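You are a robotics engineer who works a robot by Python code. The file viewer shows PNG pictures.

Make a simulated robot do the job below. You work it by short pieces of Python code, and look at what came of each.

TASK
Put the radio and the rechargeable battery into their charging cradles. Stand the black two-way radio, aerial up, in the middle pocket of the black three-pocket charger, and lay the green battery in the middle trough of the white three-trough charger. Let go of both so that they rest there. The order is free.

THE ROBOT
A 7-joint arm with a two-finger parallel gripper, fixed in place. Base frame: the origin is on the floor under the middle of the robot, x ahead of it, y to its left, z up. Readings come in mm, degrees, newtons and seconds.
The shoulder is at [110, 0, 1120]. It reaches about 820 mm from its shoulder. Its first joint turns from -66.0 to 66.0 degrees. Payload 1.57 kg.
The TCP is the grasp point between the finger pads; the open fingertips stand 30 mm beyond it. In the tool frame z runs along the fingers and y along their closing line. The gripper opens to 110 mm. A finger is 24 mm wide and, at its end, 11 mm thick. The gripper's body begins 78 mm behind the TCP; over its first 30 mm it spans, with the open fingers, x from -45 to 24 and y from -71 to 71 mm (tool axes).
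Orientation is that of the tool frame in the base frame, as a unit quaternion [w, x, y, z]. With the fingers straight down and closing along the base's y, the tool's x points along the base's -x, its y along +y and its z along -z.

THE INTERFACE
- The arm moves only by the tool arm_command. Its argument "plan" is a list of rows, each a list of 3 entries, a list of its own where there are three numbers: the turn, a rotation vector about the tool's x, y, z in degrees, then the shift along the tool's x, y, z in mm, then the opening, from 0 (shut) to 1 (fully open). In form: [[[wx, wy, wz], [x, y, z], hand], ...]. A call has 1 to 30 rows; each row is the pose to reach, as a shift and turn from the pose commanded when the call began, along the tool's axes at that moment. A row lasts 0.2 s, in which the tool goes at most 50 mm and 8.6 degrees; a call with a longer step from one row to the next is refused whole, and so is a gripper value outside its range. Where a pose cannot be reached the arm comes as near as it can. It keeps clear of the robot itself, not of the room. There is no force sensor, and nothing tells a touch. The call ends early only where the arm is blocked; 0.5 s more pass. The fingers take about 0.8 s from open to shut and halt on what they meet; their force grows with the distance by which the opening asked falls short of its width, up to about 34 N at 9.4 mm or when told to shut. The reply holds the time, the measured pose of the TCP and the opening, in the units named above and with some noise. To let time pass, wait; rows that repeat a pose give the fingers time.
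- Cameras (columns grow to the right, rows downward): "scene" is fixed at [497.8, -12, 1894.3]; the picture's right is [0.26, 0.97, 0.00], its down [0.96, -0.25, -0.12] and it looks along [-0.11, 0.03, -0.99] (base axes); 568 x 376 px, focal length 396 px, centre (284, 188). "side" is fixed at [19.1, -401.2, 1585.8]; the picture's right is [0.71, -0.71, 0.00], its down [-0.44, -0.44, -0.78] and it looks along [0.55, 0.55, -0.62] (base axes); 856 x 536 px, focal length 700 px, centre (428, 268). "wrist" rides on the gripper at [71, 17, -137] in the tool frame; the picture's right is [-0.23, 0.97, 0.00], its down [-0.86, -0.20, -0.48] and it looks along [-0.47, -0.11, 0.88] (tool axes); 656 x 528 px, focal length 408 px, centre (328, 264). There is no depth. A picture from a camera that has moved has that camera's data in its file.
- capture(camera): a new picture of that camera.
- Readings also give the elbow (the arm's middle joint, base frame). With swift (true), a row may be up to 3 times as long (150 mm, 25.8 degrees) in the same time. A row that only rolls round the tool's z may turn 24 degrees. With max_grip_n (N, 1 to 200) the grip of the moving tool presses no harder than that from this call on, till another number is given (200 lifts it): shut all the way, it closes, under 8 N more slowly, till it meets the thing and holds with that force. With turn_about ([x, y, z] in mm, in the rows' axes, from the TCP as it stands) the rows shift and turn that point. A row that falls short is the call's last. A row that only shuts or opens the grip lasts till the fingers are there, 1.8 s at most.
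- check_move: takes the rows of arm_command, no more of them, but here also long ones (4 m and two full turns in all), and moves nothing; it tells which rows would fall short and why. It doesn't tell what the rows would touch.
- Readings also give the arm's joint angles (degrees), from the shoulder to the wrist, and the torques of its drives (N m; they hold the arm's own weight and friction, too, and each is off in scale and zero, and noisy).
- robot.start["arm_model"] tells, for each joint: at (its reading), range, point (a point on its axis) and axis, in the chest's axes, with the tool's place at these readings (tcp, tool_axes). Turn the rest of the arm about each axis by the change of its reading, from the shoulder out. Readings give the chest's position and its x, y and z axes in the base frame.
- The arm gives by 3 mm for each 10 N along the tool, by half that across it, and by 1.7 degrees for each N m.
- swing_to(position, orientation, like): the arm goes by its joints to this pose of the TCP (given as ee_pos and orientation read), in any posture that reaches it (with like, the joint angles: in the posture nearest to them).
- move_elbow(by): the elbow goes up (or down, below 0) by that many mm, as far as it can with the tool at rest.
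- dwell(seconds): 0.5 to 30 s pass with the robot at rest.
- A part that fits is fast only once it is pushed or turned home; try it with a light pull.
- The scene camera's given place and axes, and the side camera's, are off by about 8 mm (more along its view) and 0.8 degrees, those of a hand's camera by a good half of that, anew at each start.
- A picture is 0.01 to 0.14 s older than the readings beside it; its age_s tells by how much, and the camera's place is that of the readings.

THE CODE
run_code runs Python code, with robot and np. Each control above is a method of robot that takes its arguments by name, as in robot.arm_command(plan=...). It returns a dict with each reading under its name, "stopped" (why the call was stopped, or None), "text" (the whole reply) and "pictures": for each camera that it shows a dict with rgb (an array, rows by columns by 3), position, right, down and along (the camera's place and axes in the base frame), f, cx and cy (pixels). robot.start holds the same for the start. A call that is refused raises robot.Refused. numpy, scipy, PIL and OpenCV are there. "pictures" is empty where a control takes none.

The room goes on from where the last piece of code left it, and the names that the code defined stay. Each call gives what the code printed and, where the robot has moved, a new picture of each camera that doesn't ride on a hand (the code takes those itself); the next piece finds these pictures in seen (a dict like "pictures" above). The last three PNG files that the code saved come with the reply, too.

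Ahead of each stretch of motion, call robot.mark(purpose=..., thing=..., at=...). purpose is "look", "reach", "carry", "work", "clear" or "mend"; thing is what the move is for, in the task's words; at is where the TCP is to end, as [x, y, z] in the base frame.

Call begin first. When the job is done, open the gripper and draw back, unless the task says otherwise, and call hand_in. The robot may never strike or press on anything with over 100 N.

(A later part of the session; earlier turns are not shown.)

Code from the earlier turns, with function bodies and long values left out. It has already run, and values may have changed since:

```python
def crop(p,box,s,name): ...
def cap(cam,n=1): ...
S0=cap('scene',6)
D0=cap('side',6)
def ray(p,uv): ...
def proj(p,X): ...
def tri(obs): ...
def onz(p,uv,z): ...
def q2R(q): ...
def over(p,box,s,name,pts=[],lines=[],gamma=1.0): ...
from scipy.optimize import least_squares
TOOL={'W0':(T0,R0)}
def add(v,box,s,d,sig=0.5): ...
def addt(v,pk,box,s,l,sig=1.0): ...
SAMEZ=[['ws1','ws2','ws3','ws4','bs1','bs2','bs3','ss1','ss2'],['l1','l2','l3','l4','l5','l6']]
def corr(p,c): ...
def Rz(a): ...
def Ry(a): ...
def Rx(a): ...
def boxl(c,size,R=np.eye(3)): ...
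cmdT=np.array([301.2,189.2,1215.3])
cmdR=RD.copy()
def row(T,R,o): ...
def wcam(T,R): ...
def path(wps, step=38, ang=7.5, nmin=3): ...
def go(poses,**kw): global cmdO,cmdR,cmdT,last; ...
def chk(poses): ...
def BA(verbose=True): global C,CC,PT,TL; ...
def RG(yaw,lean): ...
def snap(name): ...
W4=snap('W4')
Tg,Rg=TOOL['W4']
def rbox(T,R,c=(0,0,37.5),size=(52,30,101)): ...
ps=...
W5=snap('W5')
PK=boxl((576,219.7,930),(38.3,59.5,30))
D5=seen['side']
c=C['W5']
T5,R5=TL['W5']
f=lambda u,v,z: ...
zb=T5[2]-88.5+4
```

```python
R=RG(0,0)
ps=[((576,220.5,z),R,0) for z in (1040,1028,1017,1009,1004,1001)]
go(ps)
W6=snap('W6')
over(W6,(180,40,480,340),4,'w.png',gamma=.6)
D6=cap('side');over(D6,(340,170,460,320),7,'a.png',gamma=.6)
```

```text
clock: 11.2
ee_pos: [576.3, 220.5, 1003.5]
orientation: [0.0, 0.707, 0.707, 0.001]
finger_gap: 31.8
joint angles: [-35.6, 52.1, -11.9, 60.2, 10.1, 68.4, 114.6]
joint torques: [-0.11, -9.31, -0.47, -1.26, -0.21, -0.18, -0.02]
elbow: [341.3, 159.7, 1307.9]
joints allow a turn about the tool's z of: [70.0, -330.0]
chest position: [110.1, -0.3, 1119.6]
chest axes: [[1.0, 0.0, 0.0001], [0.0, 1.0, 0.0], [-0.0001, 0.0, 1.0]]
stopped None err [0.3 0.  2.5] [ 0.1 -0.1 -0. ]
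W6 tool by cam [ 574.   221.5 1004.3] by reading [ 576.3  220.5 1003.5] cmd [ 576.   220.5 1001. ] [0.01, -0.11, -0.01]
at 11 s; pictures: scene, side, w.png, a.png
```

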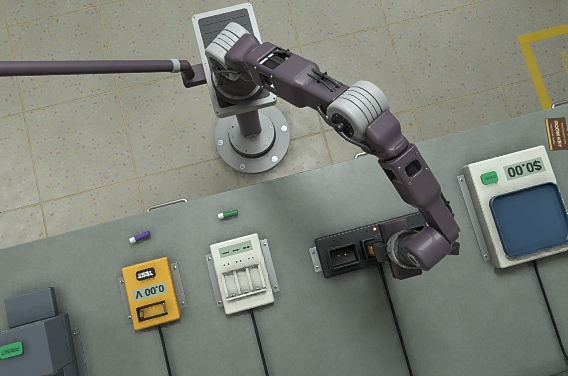

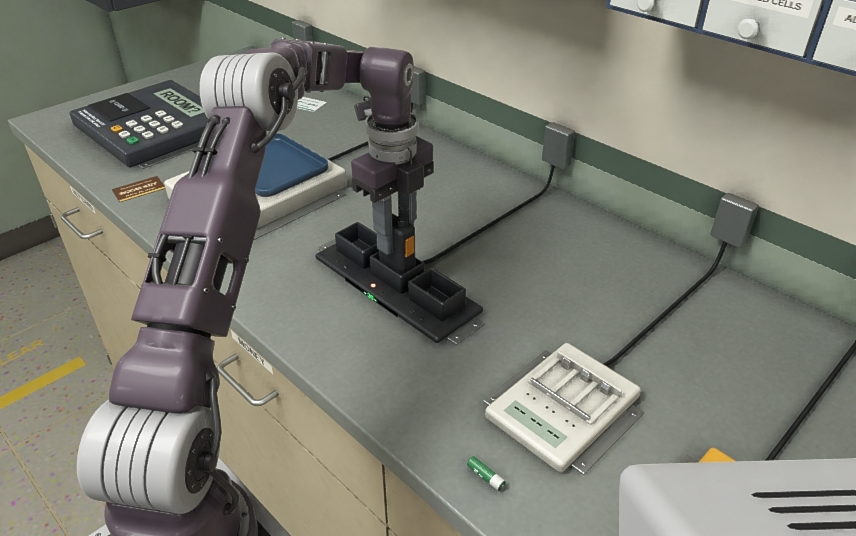

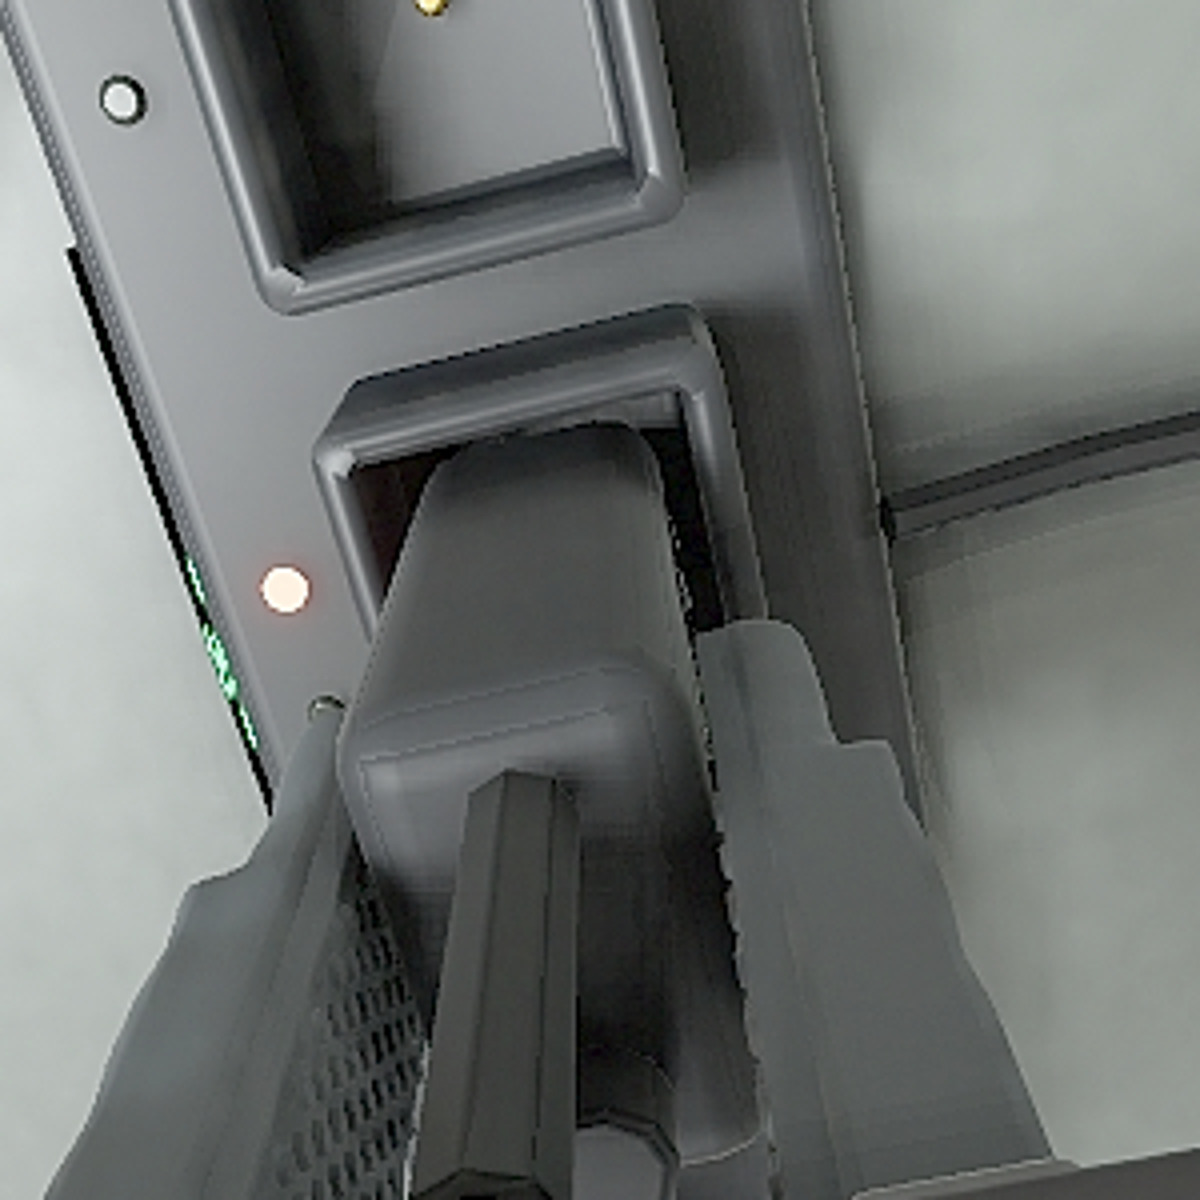

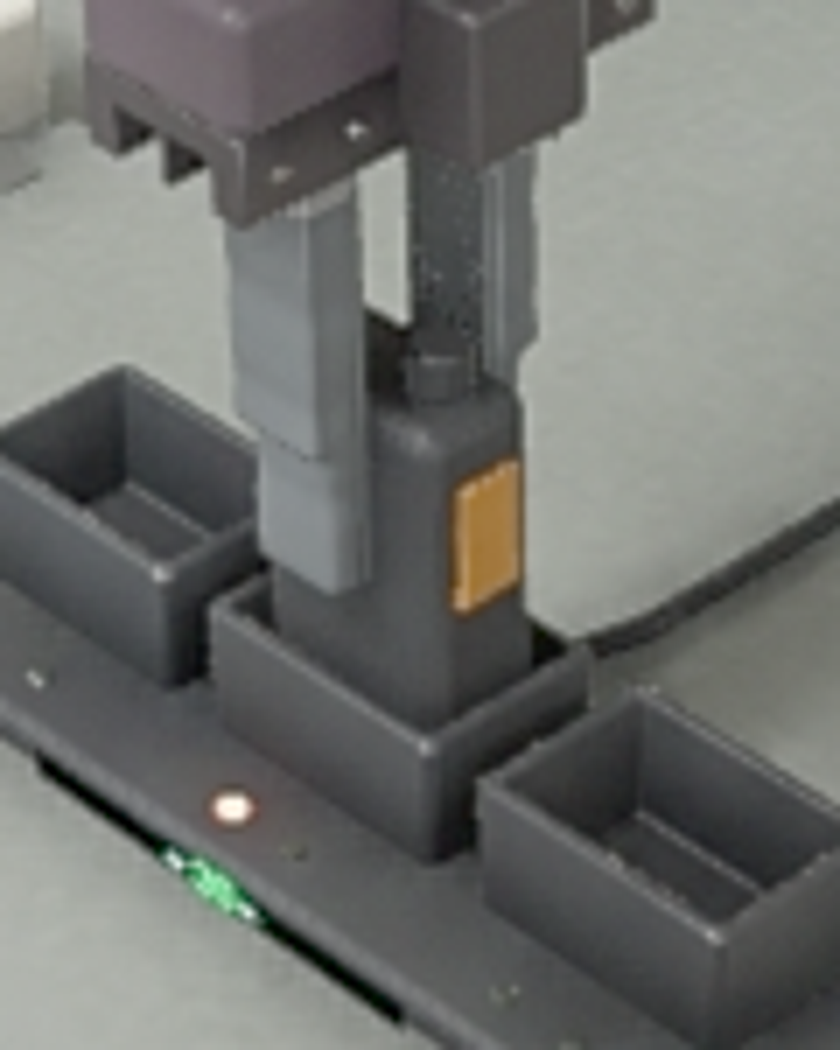

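```python
R=RG(0,0)
cmdO=0.52
p1=path([((576,219,1030),R,0.52),((574,200,1068),R,0.52),((560,150,1085),R,0.52)],step=32)
# one flowing path; the first part draws back from the radio
full=path([((576,219,1032),R,0.52),((574,198,1070),R,0.52),((556,140,1084),R,0.52),((490,10,1060),RG(-2,0),0.48),((440,-90,1010),RG(-3,0),0.45)],step=38)
for T,Rr,o in full: print(T,round(o,2))
ps=[(cmdT,cmdR,0.52)]+full
chk(ps)
```

```text
[ 576.   219.7 1022.6] 0.52
[ 574.8  204.9 1063.7] 0.52
[ 566.9  170.9 1080. ] 0.52
[ 551.8  129.5 1083.8] 0.52
[ 533.9   91.5 1079.7] 0.51
[ 513.7   54.1 1071.8] 0.5
[ 493.9   17.6 1062.1] 0.48
[ 475.9  -18.  1050.1] 0.47
[ 458.5  -52.8 1032.9] 0.46
[ 445.8  -78.3 1017.6] 0.45
[ 440.  -90. 1010.] 0.45
12 every row is in reach
at 11 s; pictures: scene, side
```

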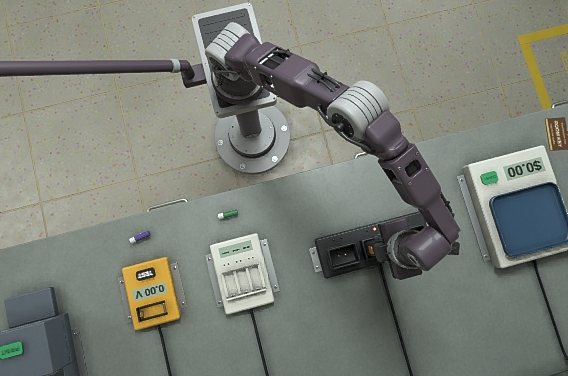

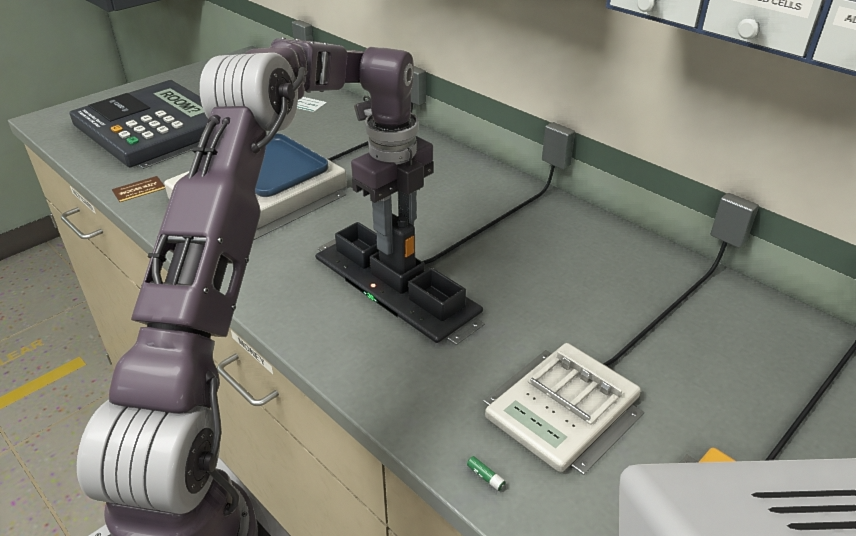

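```python
robot.mark(purpose='clear',thing='black two-way radio',at=[573,192,1072])
ps=[(cmdT,cmdR,0.52)]+path([((576,219,1034),R,0.52),((573,192,1072),R,0.52)],step=34)
go(ps)
robot.mark(purpose='reach',thing='green battery',at=[409,-109,933])
ps=path([((553,135,1077),R,0.52),((490,10,1058),RG(-2,0),0.48),((440,-90,1010),RG(-3,0),0.45)],step=38)
go(ps)
W7=snap('W7')
over(W7,(0,0,656,400),2,'w.png',gamma=1)
```

```text
clock: 12.9
ee_pos: [573.0, 191.6, 1072.5]
orientation: [0.001, 0.707, 0.707, 0.002]
finger_gap: 56.6
joint angles: [-33.0, 45.7, -12.1, 57.4, 8.9, 77.3, 112.7]
joint torques: [-0.58, -12.02, -0.76, -3.5, -0.5, 0.01, 0.05]
elbow: [330.7, 134.6, 1333.8]
joints allow a turn about the tool's z of: [70.0, -320.0]
chest position: [110.2, -0.3, 1119.6]
chest axes: [[1.0, 0.0, 0.0], [0.0, 1.0, 0.0], [0.0, 0.0, 1.0]]
stopped None err [ 0.  -0.4  0.5] [ 0.1 -0.2 -0. ]
clock: 15.4
ee_pos: [439.1, -86.7, 1012.0]
orientation: [0.0, 0.727, 0.687, 0.0]
finger_gap: 49.6
joint angles: [-7.8, 26.2, -20.2, 113.6, 13.2, 42.3, 72.9]
joint torques: [0.12, -8.32, -0.34, -2.54, -0.22, 0.03, -0.05]
elbow: [280.4, 14.1, 1410.9]
joints allow a turn about the tool's z of: [150.0, -310.0]
chest position: [110.2, -0.3, 1119.6]
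chest axes: [[1.0, 0.0, 0.0], [0.0, 1.0, 0.0], [0.0, 0.0, 1.0]]
stopped None err [-0.9  3.3  2. ] [ 0.   0.  -0.2]
W7 tool by cam [ 439.3  -86.7 1012.2] by reading [ 439.1  -86.7 1012. ] cmd [ 440.  -90. 1010.] [0.0, -0.03, -0.0]
at 15 s; pictures: scene, side, w.png
```

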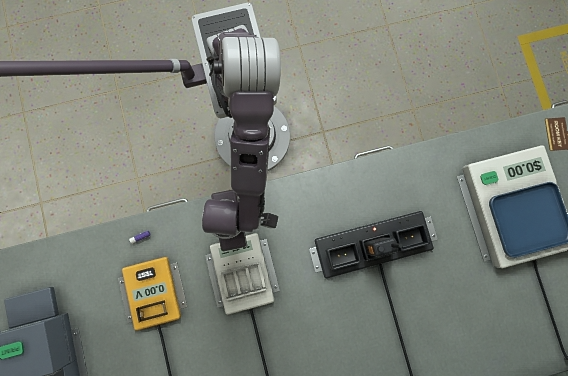

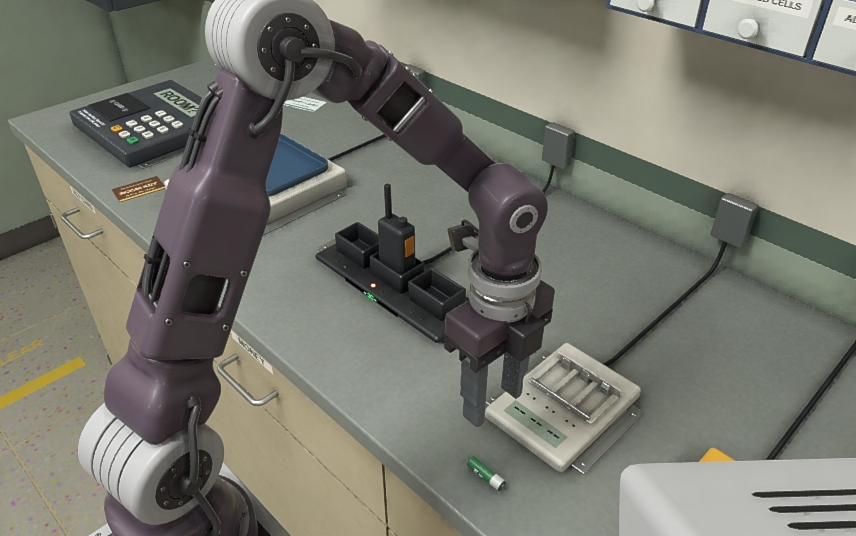

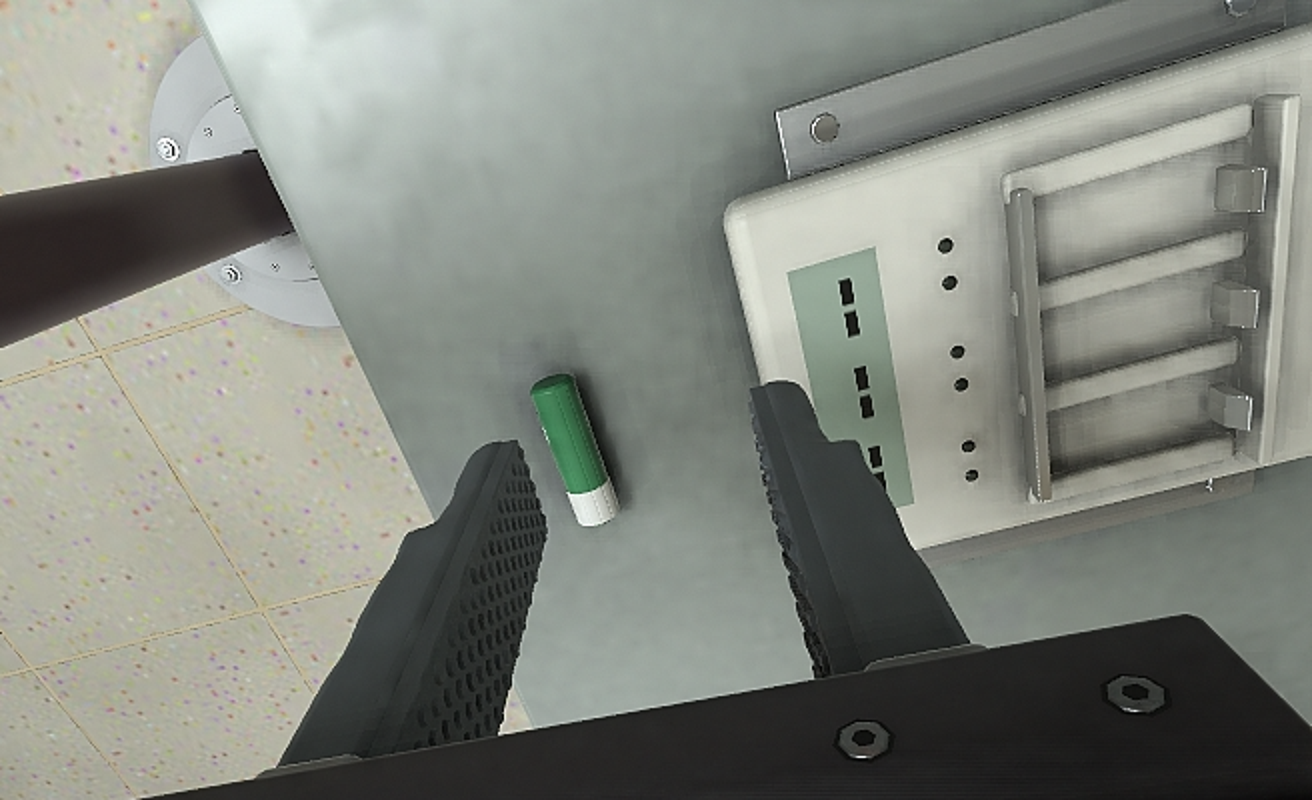

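```python
D7=seen['side'];S7=seen['scene']
over(W7,(456,30,656,265),6,'a.png',gamma=1.1)
over(W7,(250,175,330,275),10,'b.png',gamma=.9)
over(D0,(515,340,635,435),11,'c.png',gamma=1.3)
```

```text
at 15 s; pictures: a.png, b.png, c.png
```

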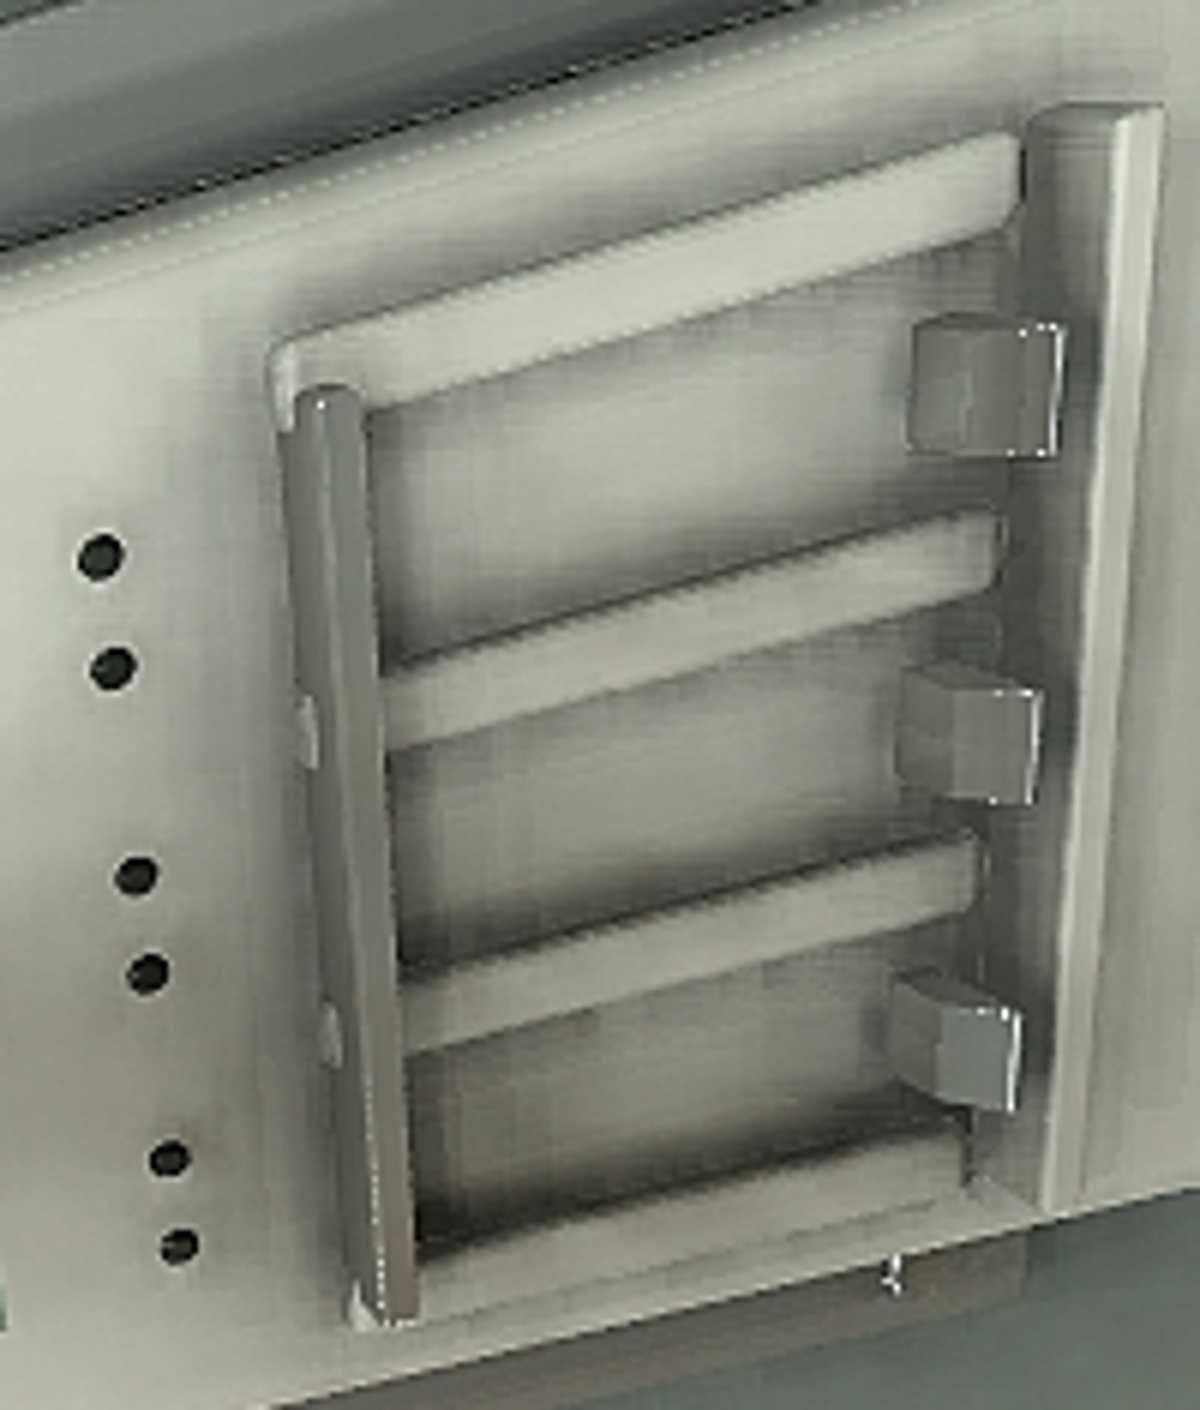

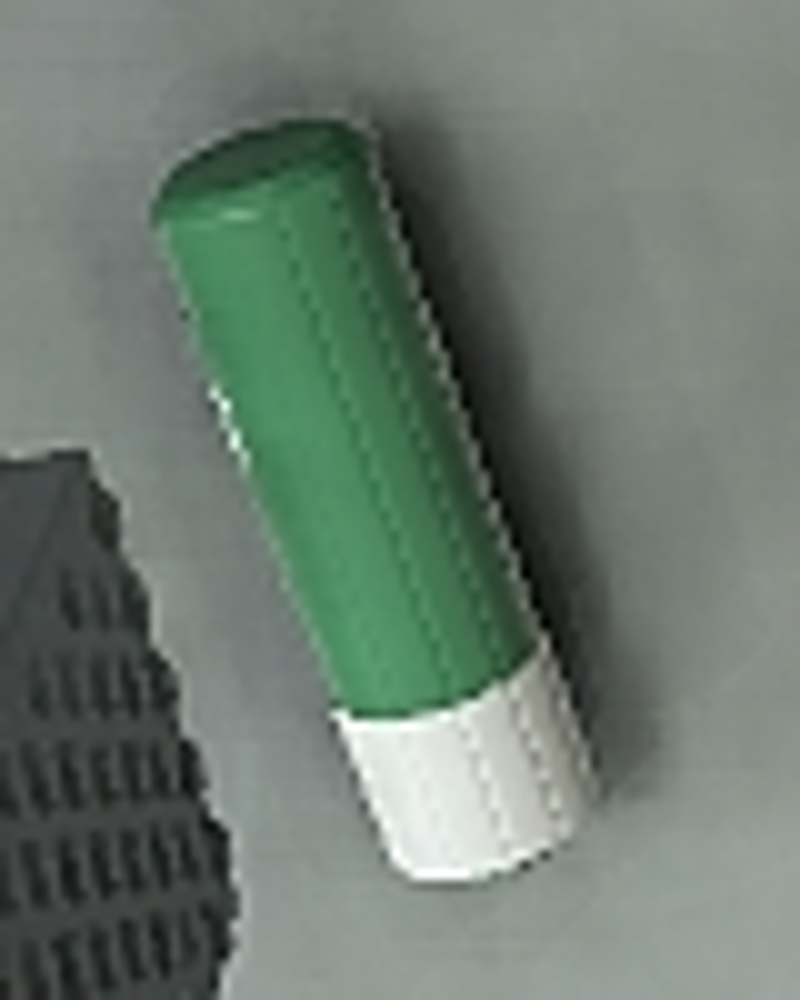

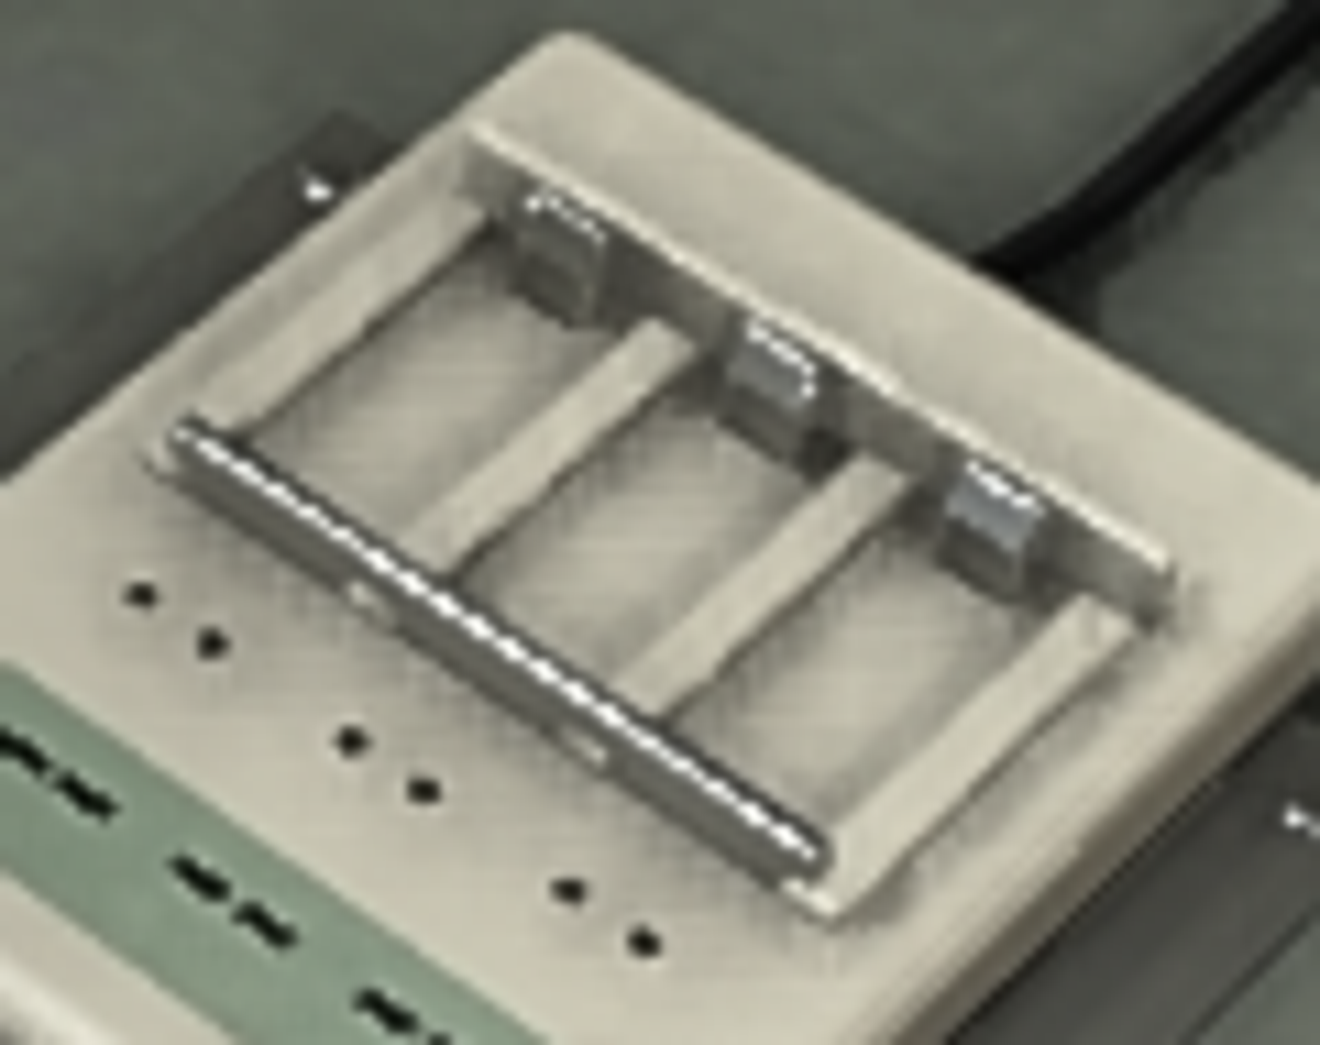

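```python
add('W7',(456,30),6,{'led6':(101,556),'led5':(113,668),'led4':(137,876),'led3':(148,974),'led2':(169,1159),'led1':(180,1246)},.35)
add('W7',(0,0),2,{'ws3':(825,128),'ws4':(1239,3)},.6)
add('D',(515,340),11,{'led5':(211,643),'led2':(568,890),'led1':(644,942)},.4)
add('S',(190,190),9,{'led1':(310,676),'led2':(347,666),'led5':(530,616)})
SAMEZ[-1]=['led1','led2','led3','led4','led5','led6']
BA(('led','ws','bat'))
w=lambda u,v:(C['W7'],(456+u/6,30+v/6)); dd=lambda u,v:(C['D'],(515+u/11,340+v/11)); w2=lambda u,v:(C['W2'],(170+u/8,265+v/8))
for n,o in {'wall+':[w(1140,113),dd(474,126),w2(672,478)],'wall-':[w(1062,1208),dd(1168,562)],
 'sp top+':[w(1036,690),dd(755,325)],'sp top-':[w(1030,802),dd(815,372)],
 'knee+':[w(957,690),dd(733,368)],'knee-':[w(955,795),dd(795,410)],
 'foot+':[w(905,668),dd(725,420)],'foot-':[w(897,760),dd(797,468)],
 'rib2 far+':[w(998,512),dd(660,318),w2(718,665)],'rib2 far-':[w(992,587),dd(697,345),w2(738,705)],
 'rib1 far+':[w(1015,135),w2(622,455)],'rib1 far-':[w(1015,210),w2(645,505),dd(490,212)],
 'rib3 far+':[w(975,835),dd(868,450)],'rib3 far-':[w(972,905),dd(908,478)],
 'bar+':[w(338,392),dd(185,425)],'bar-':[w(402,1320),dd(822,855)]}.items(): print(n,*tri(o))
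over(dict(C['S'],rgb=S0['rgb']),(215,255,272,308),20,'a.png',gamma=1.4)
over(D0,(460,448,515,498),16,'b.png',gamma=.9)
```

```text
cost 28.36744883462148 n 166
[[ 7.13 -4.85 11.45  0.24  0.83 -0.26]
 [ 0.5   1.85 -3.08  0.37  0.12 -0.18]
 [ 3.48 -0.29  1.78  0.01 -0.06 -0.2 ]]
[[2.43 2.52 2.33 0.15 0.15 0.16]
 [2.76 2.55 2.49 0.16 0.17 0.13]
 [0.63 0.65 0.85 0.14 0.14 0.16]]
[[-0.26 -0.21  0.32  0.   -0.01 -0.01]
 [-0.25 -0.08 -0.08 -0.01  0.03 -0.06]
 [-0.3  -0.05 -0.38  0.04  0.01 -0.  ]
 [ 0.   -0.   -0.    0.   -0.    0.  ]
 [-0.    0.   -0.    0.    0.   -0.  ]
 [ 0.97 -0.15 -0.04 -0.01 -0.03 -0.  ]
 [-0.    0.   -0.   -0.    0.   -0.  ]
 [ 0.09  0.36  0.27 -0.01  0.02  0.1 ]]
bat [ 408.8 -109.2  907. ] [1.  1.  1.5] [('S', 0.2), ('D', 0.1), ('W0', 0.2)]
led1 [ 525.8 -144.   920.4] [0.8 1.  1.3] [('W7', 0.0), ('D', 0.1), ('S', 0.0)]
led2 [ 525.7 -134.   920.5] [0.8 1.  1.3] [('W7', 0.0), ('D', 0.1), ('S', 0.0)]
led3 [ 525.7 -114.1  920.4] [0.8 1.  1.3] [('S', 0.1), ('D', 0.3), ('W7', 0.1)]
led4 [ 525.7 -104.1  920.4] [0.8 0.9 1.3] [('S', 0.1), ('D', 0.1), ('W7', 0.0)]
led5 [525.6 -84.1 920.5] [0.8 0.9 1.3] [('W7', 0.1), ('D', 0.3), ('S', 0.1)]
led6 [525.7 -74.  920.3] [0.7 0.9 1.3] [('W1', 0.2), ('S', 0.1), ('D', 0.1), ('W7', 0.1)]
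ws1 [ 501.1 -178.1  902.4] [1.1 1.2 1.3] [('S', 0.1), ('D', 0.1)]
ws2 [ 607.9 -179.2  902.4] [1.2 1.3 1.3] [('S', 0.3), ('D', 0.2)]
ws3 [502.6 -39.1 902.5] [0.7 0.8 1.3] [('S', 0.2), ('D', 1.2), ('W1', 0.3), ('W7', 0.6)]
ws4 [608.3 -39.8 902.5] [0.8 0.9 1.3] [('S', 0.5), ('D', 1.2), ('W1', 0.3), ('W2', 0.4), ('W7', 0.3)]
[('W0', [0.5, -1.3]), ('W0', [1.3, 1.3]), ('W0', [-1.4, -1.2]), ('W0', [0.1, 2.7]), ('D', [-0.1, -0.3]), ('D', [0.0, -0.0]), ('S', [0.8, -0.2]), ('D', [-0.7, 0.2]), ('D', [-0.0, 0.2])]
wall+ [604.6 -60.6 930.8] [0.3, 0.2, 0.1]
wall- [ 604.9 -157.6  930.4] [0.1, 0.1]
sp top+ [ 598.9 -104.5  932.8] [0.7, 0.7]
sp top- [ 597.9 -113.9  933.5] [0.1, 0.1]
knee+ [ 595.3 -104.5  928.2] [0.9, 0.9]
knee- [ 594.8 -113.7  928.9] [0.5, 0.5]
foot+ [ 595.9 -104.6  919.3] [0.7, 0.7]
foot- [ 596.9 -114.1  917.4] [1.0, 1.0]
rib2 far+ [599.7 -91.1 923.8] [0.2, 1.2, 1.0]
rib2 far- [599.5 -97.1 923.9] [0.2, 0.7, 0.8]
rib1 far+ [599.4 -60.6 923.7] [0.1, 0.1]
rib1 far- [599.7 -66.9 924.3] [0.6, 0.3, 0.7]
rib3 far+ [ 600.4 -120.8  923.1] [0.7, 0.7]
rib3 far- [ 599.5 -127.   924.2] [0.4, 0.4]
bar+ [544.5 -64.7 927.3] [0.3, 0.3]
bar- [ 543.8 -153.7  928.3] [0.2, 0.2]
at 15 s; pictures: a.png, b.png
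```

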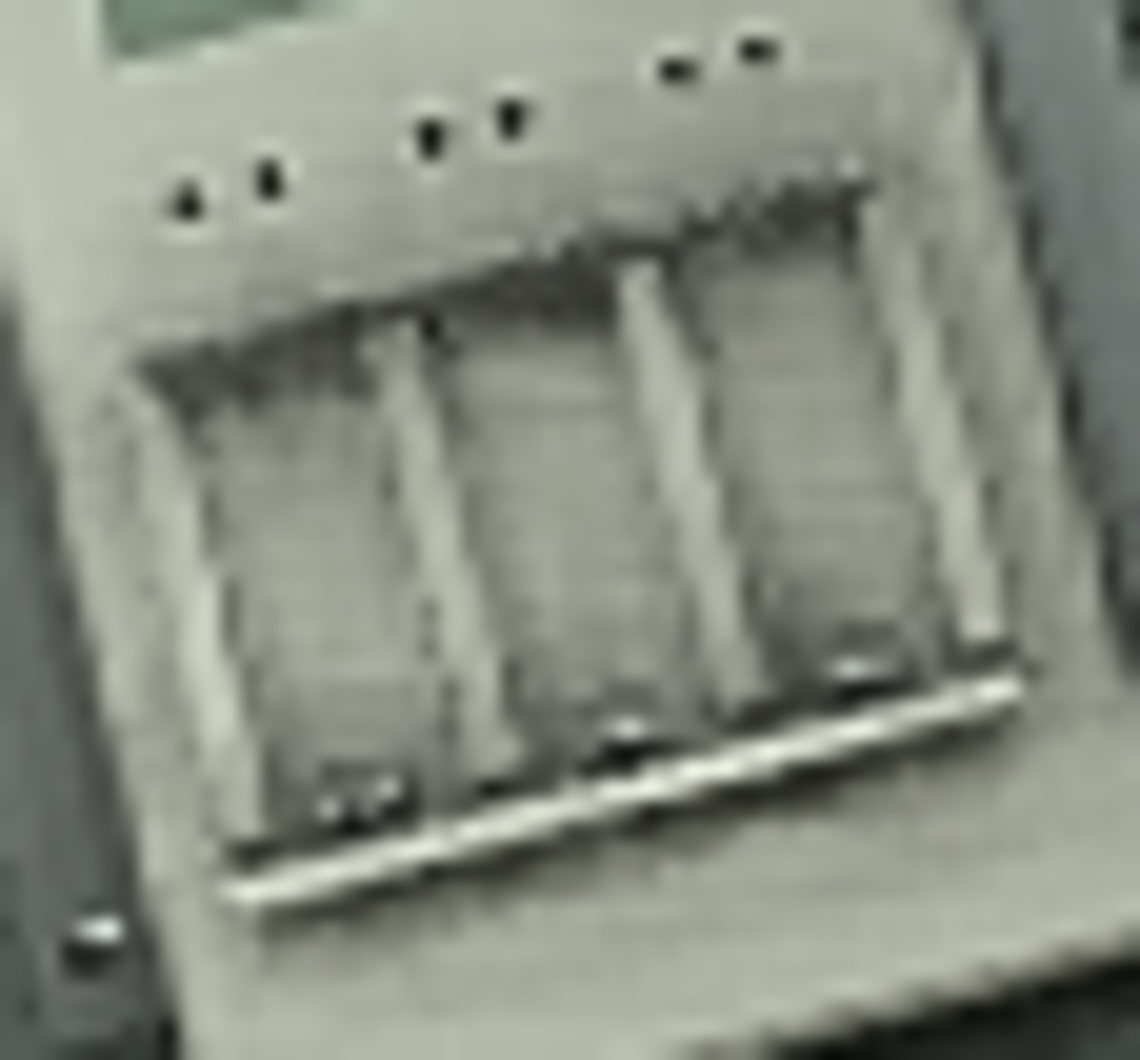

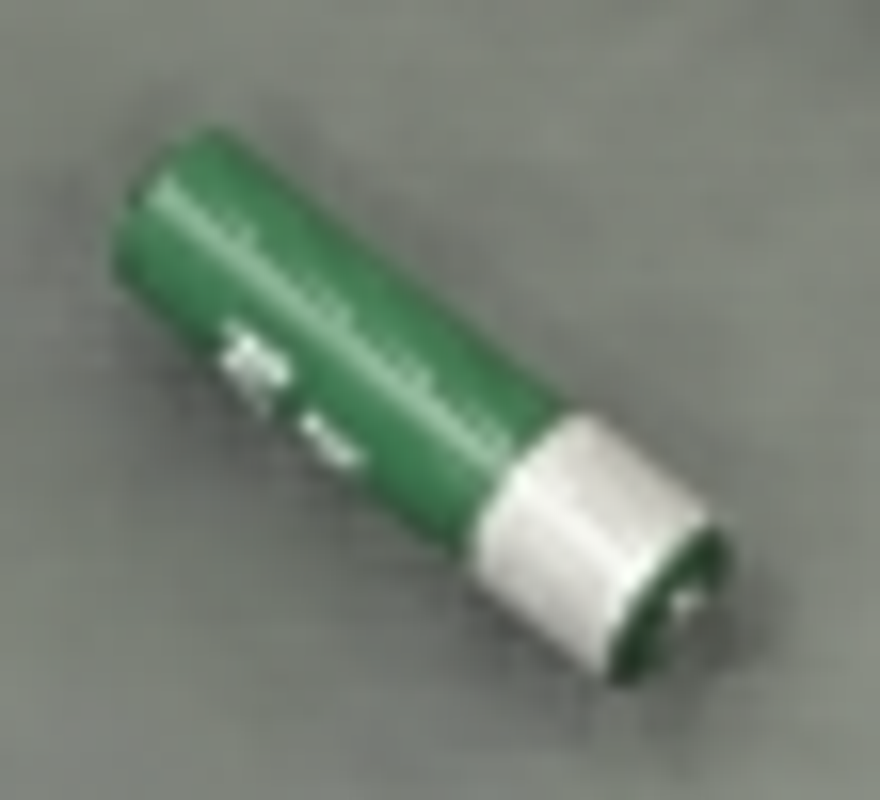

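```python
sil=[('W7',(250+u/10,175+v/10)) for u,v in [(157,228),(290,595),(332,708),(374,152),(460,390),(540,632)]]+\
    [('D',(460+u/16,448+v/16)) for u,v in [(235,135),(400,278),(555,402),(125,282),(380,495),(460,560)]]+\
    [('W0',(60+u/6,230+v/6)) for u,v in [(250,198),(400,167),(270,261),(415,228)]]
def bres(x):
    c=x[:3];a=np.array([-np.sin(np.radians(x[3])),np.cos(np.radians(x[3])),0]);r=[]
    for v,u in sil:
        o,d=ray(C[v],u);n=np.cross(d,a);n/=np.linalg.norm(n)
        r.append((abs((o-c)@n)-x[4])/(np.linalg.norm(o-c)/C[v]['f'])/.3)
    r+=list((proj(C['W7'],c+a*x[5]/2)-(250+26.2,175+16.8))/.5)
    r+=list((proj(C['W0'],c+a*x[5]/2)-(60+422/6,230+196/6))/.5)
    r+=list((proj(C['D'],c-a*x[5]/2)-(460+670/16,448+606/16))/.5)
    r+=list((proj(C['W7'],c-a*x[5]/2+[0,0,x[4]])-(250+47.0,175+87.5))/1.5)[1:]
    return np.array(r)
s=least_squares(bres,[409,-109,907,-3,7.2,50]);bx=s.x;print(bx.round(2).tolist(),s.fun)
def cyl(c,a,r,Ln):
    c=np.array(c,float);a=np.array(a,float);u=np.cross(a,[0,0,1.]);u/=np.linalg.norm(u);v=np.cross(u,a)
    return [[c+a*s*Ln/2+r*(np.cos(t)*u+np.sin(t)*v) for t in np.linspace(0,2*np.pi,33)] for s in(-1,1)]
ba=np.array([-np.sin(np.radians(bx[3])),np.cos(np.radians(bx[3])),0])
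L=cyl(bx[:3],ba,bx[4],bx[5])
over(dict(C['W7'],rgb=W7['rgb']),(250,175,330,275),8,'a.png',lines=L)
over(dict(C['D'],rgb=D0['rgb']),(460,448,515,498),14,'b.png',lines=L)
T7,R7=TL['W7']
over(dict(C['D'],rgb=D7['rgb']),(445,345,545,440),10,'c.png',gamma=.7,pts=[T7+R7@np.array([x,y,30]) for x in(-12,12) for y in (-24.8,24.8,-35.8,35.8)])
```

```text
[408.93, -108.79, 906.47, -0.48, 6.98, 47.17] [ 0.8  1.4  1.2 -0.1  1.7  1.2 -1.  -2.5 -2.4 -1.2 -0.7 -0.8 -1.6 -1.6
  0.8 -0.8 -0.5 -0.1 -0.6 -0.6 -0.1  0.1 -0. ]
at 15 s; pictures: a.png, b.png, c.png
```

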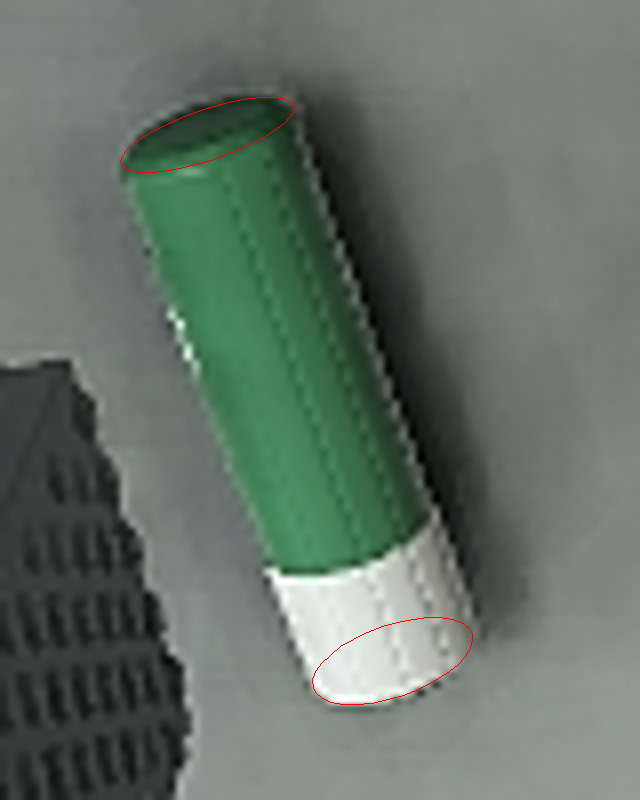

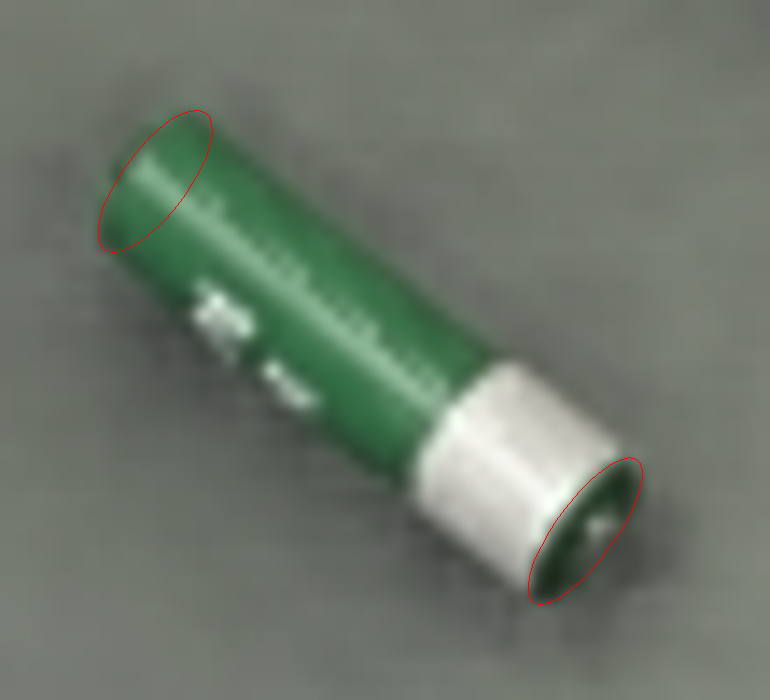

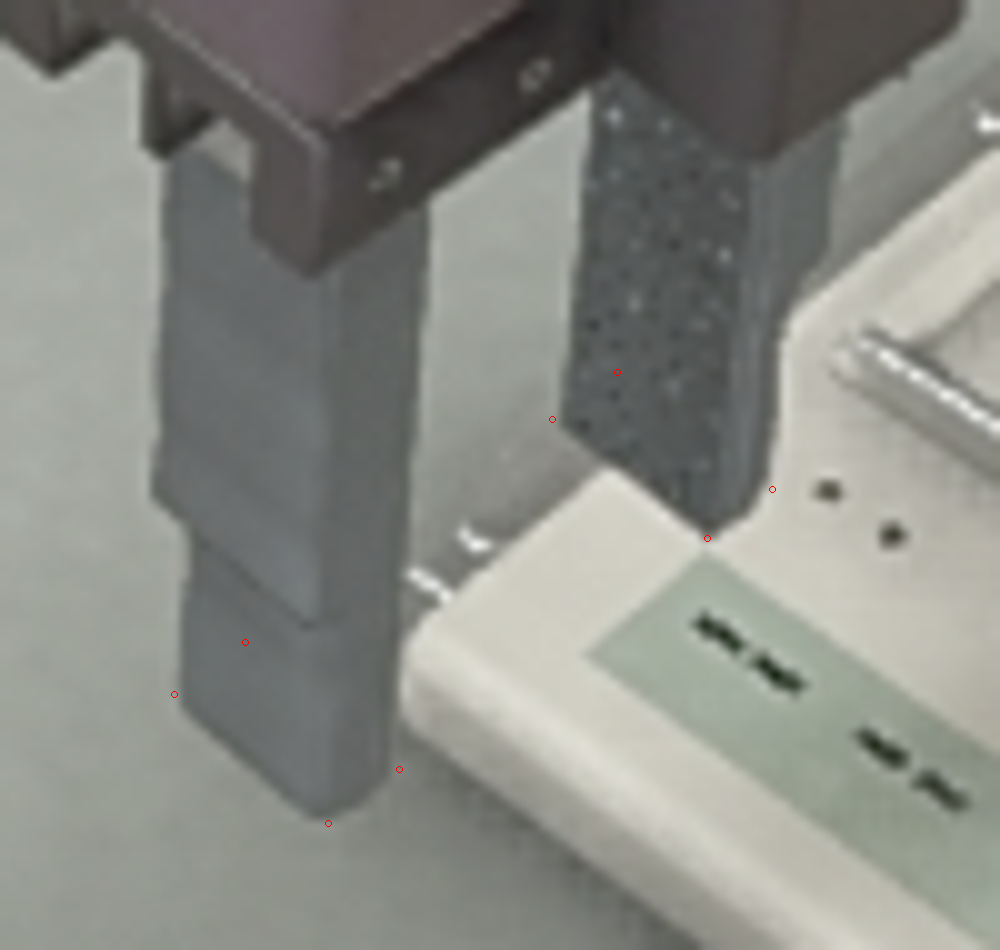

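```python
addt('D','W7',(445,345),10,[((12,24.8,30),(560,423)),((-12,24.8,30),(708,538))],0.6)
Rb=RG(-0.5,0)
ps=path([((415,-105.5,972),RG(-1,0),0.36),((409.2,-109.3,940),Rb,0.3)],step=24)+[((409.2,-109.3,935),Rb,0.3),((409.2,-109.3,933.2),Rb,0.3)]
for T,Rr,o in ps: print(T,round(o,2))
go(ps)
W8=snap('W8');D8=cap('side')
T8,R8=TOOL['W8'];g=last['finger_gap']/2
tp=[T8+R8@np.array([x,y,30]) for x in(-12,12) for y in (-g,g)]
over(dict(wcam(T8,R8),rgb=W8['rgb']),(240,150,420,330),6,'w.png',lines=L,pts=tp,gamma=.8)
over(dict(C['D'],rgb=D8['rgb']),(450,430,530,505),13,'a.png',lines=L,pts=tp,gamma=.7)
```

```text
[428.3 -97.2 997.2] 0.42
[ 416.5 -104.5  976.5] 0.37
[ 410.5 -108.4  953. ] 0.32
[ 409.2 -109.3  940. ] 0.3
(409.2, -109.3, 935) 0.3
(409.2, -109.3, 933.2) 0.3
clock: 17.1
ee_pos: [407.4, -107.5, 934.7]
orientation: [-0.001, 0.711, 0.703, 0.002]
finger_gap: 32.8
joint angles: [1.7, 34.5, -14.0, 123.2, 19.8, 24.4, 59.3]
joint torques: [0.01, -8.87, -0.81, -1.36, -0.23, 0.04, -0.03]
elbow: [322.5, -13.1, 1383.9]
joints allow a turn about the tool's z of: [160.0, -320.0]
chest position: [110.2, -0.3, 1119.6]
chest axes: [[1.0, 0.0, 0.0], [0.0, 1.0, 0.0], [0.0, 0.0, 1.0]]
stopped None err [-1.8  1.8  1.5] [ 0.2 -0.1 -0.1]
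W8 tool by cam [ 407.4 -106.8  934.1] by reading [ 407.4 -107.5  934.7] cmd [ 409.2 -109.3  933.2] [0.13, -0.04, -0.06]
at 17 s; pictures: scene, side, w.png, a.png
```

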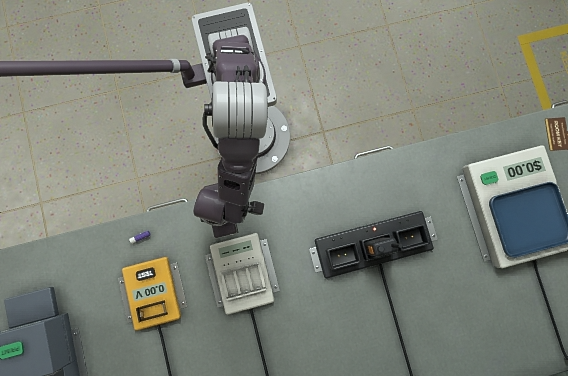

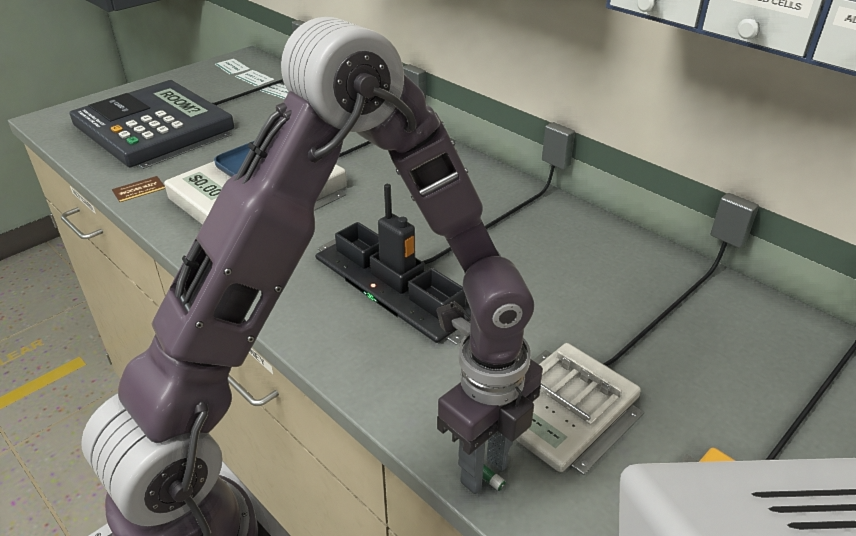

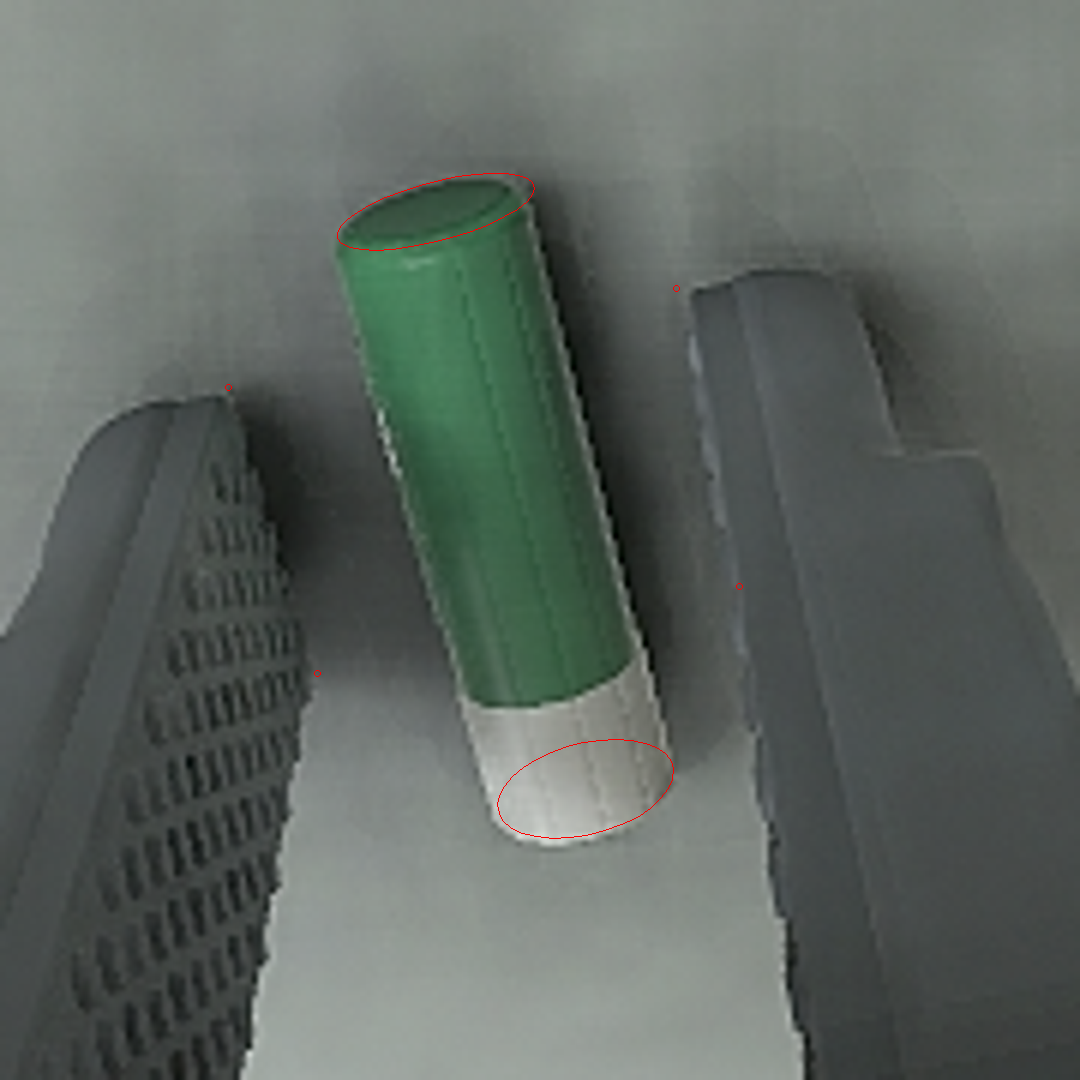

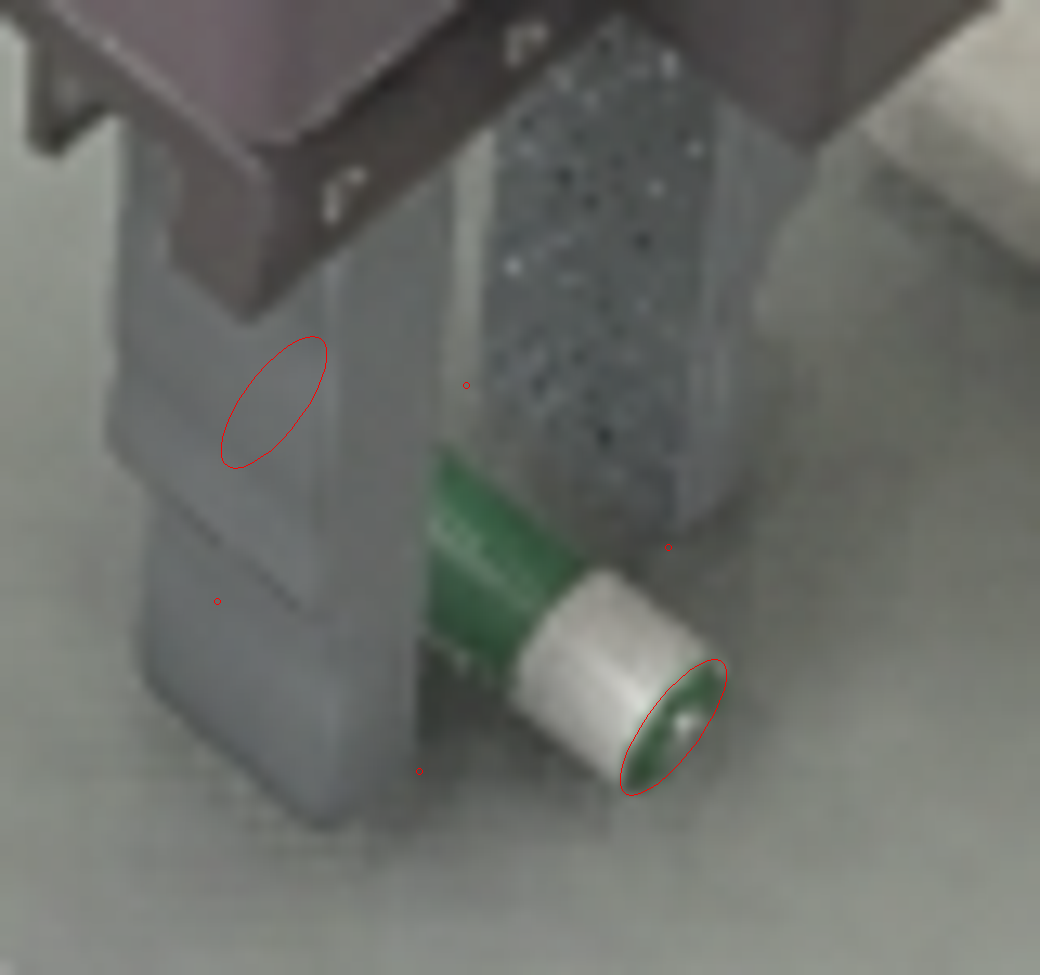

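```python
Tg=(410.3,-109.6,931.6)
go([(Tg,Rb,0.3),(Tg,Rb,0.0)],max_grip_n=22)
W9=snap('W9');D9=cap('side')
T9,R9=TOOL['W9'];g=last['finger_gap']/2
tp=[T9+R9@np.array([x,y,30]) for x in(-12,12) for y in (-g,g)]
over(dict(wcam(T9,R9),rgb=W9['rgb']),(240,150,420,330),6,'w.png',lines=L,pts=tp,gamma=.8)
over(dict(C['D'],rgb=D9['rgb']),(450,430,530,505),13,'a.png',lines=L,pts=tp,gamma=.7)
```

```text
clock: 18.7
ee_pos: [410.1, -108.2, 933.1]
orientation: [-0.001, 0.711, 0.703, 0.002]
finger_gap: 12.3
joint angles: [1.9, 34.9, -13.9, 122.7, 19.8, 24.5, 59.2]
joint torques: [-0.32, -8.57, -0.54, -1.21, -0.15, 0.01, -0.01]
elbow: [321.7, -13.0, 1378.7]
joints allow a turn about the tool's z of: [160.0, -320.0]
chest position: [110.2, -0.3, 1119.6]
chest axes: [[1.0, 0.0, 0.0], [0.0, 1.0, 0.0], [0.0, 0.0, 1.0]]
stopped None err [-0.2  1.4  1.5] [ 0.2 -0.1 -0.1]
W9 tool by cam [ 409.2 -108.1  932.8] by reading [ 410.1 -108.2  933.1] cmd [ 410.3 -109.6  931.6] [0.18, -0.01, -0.09]
at 19 s; pictures: scene, side, w.png, a.png
```

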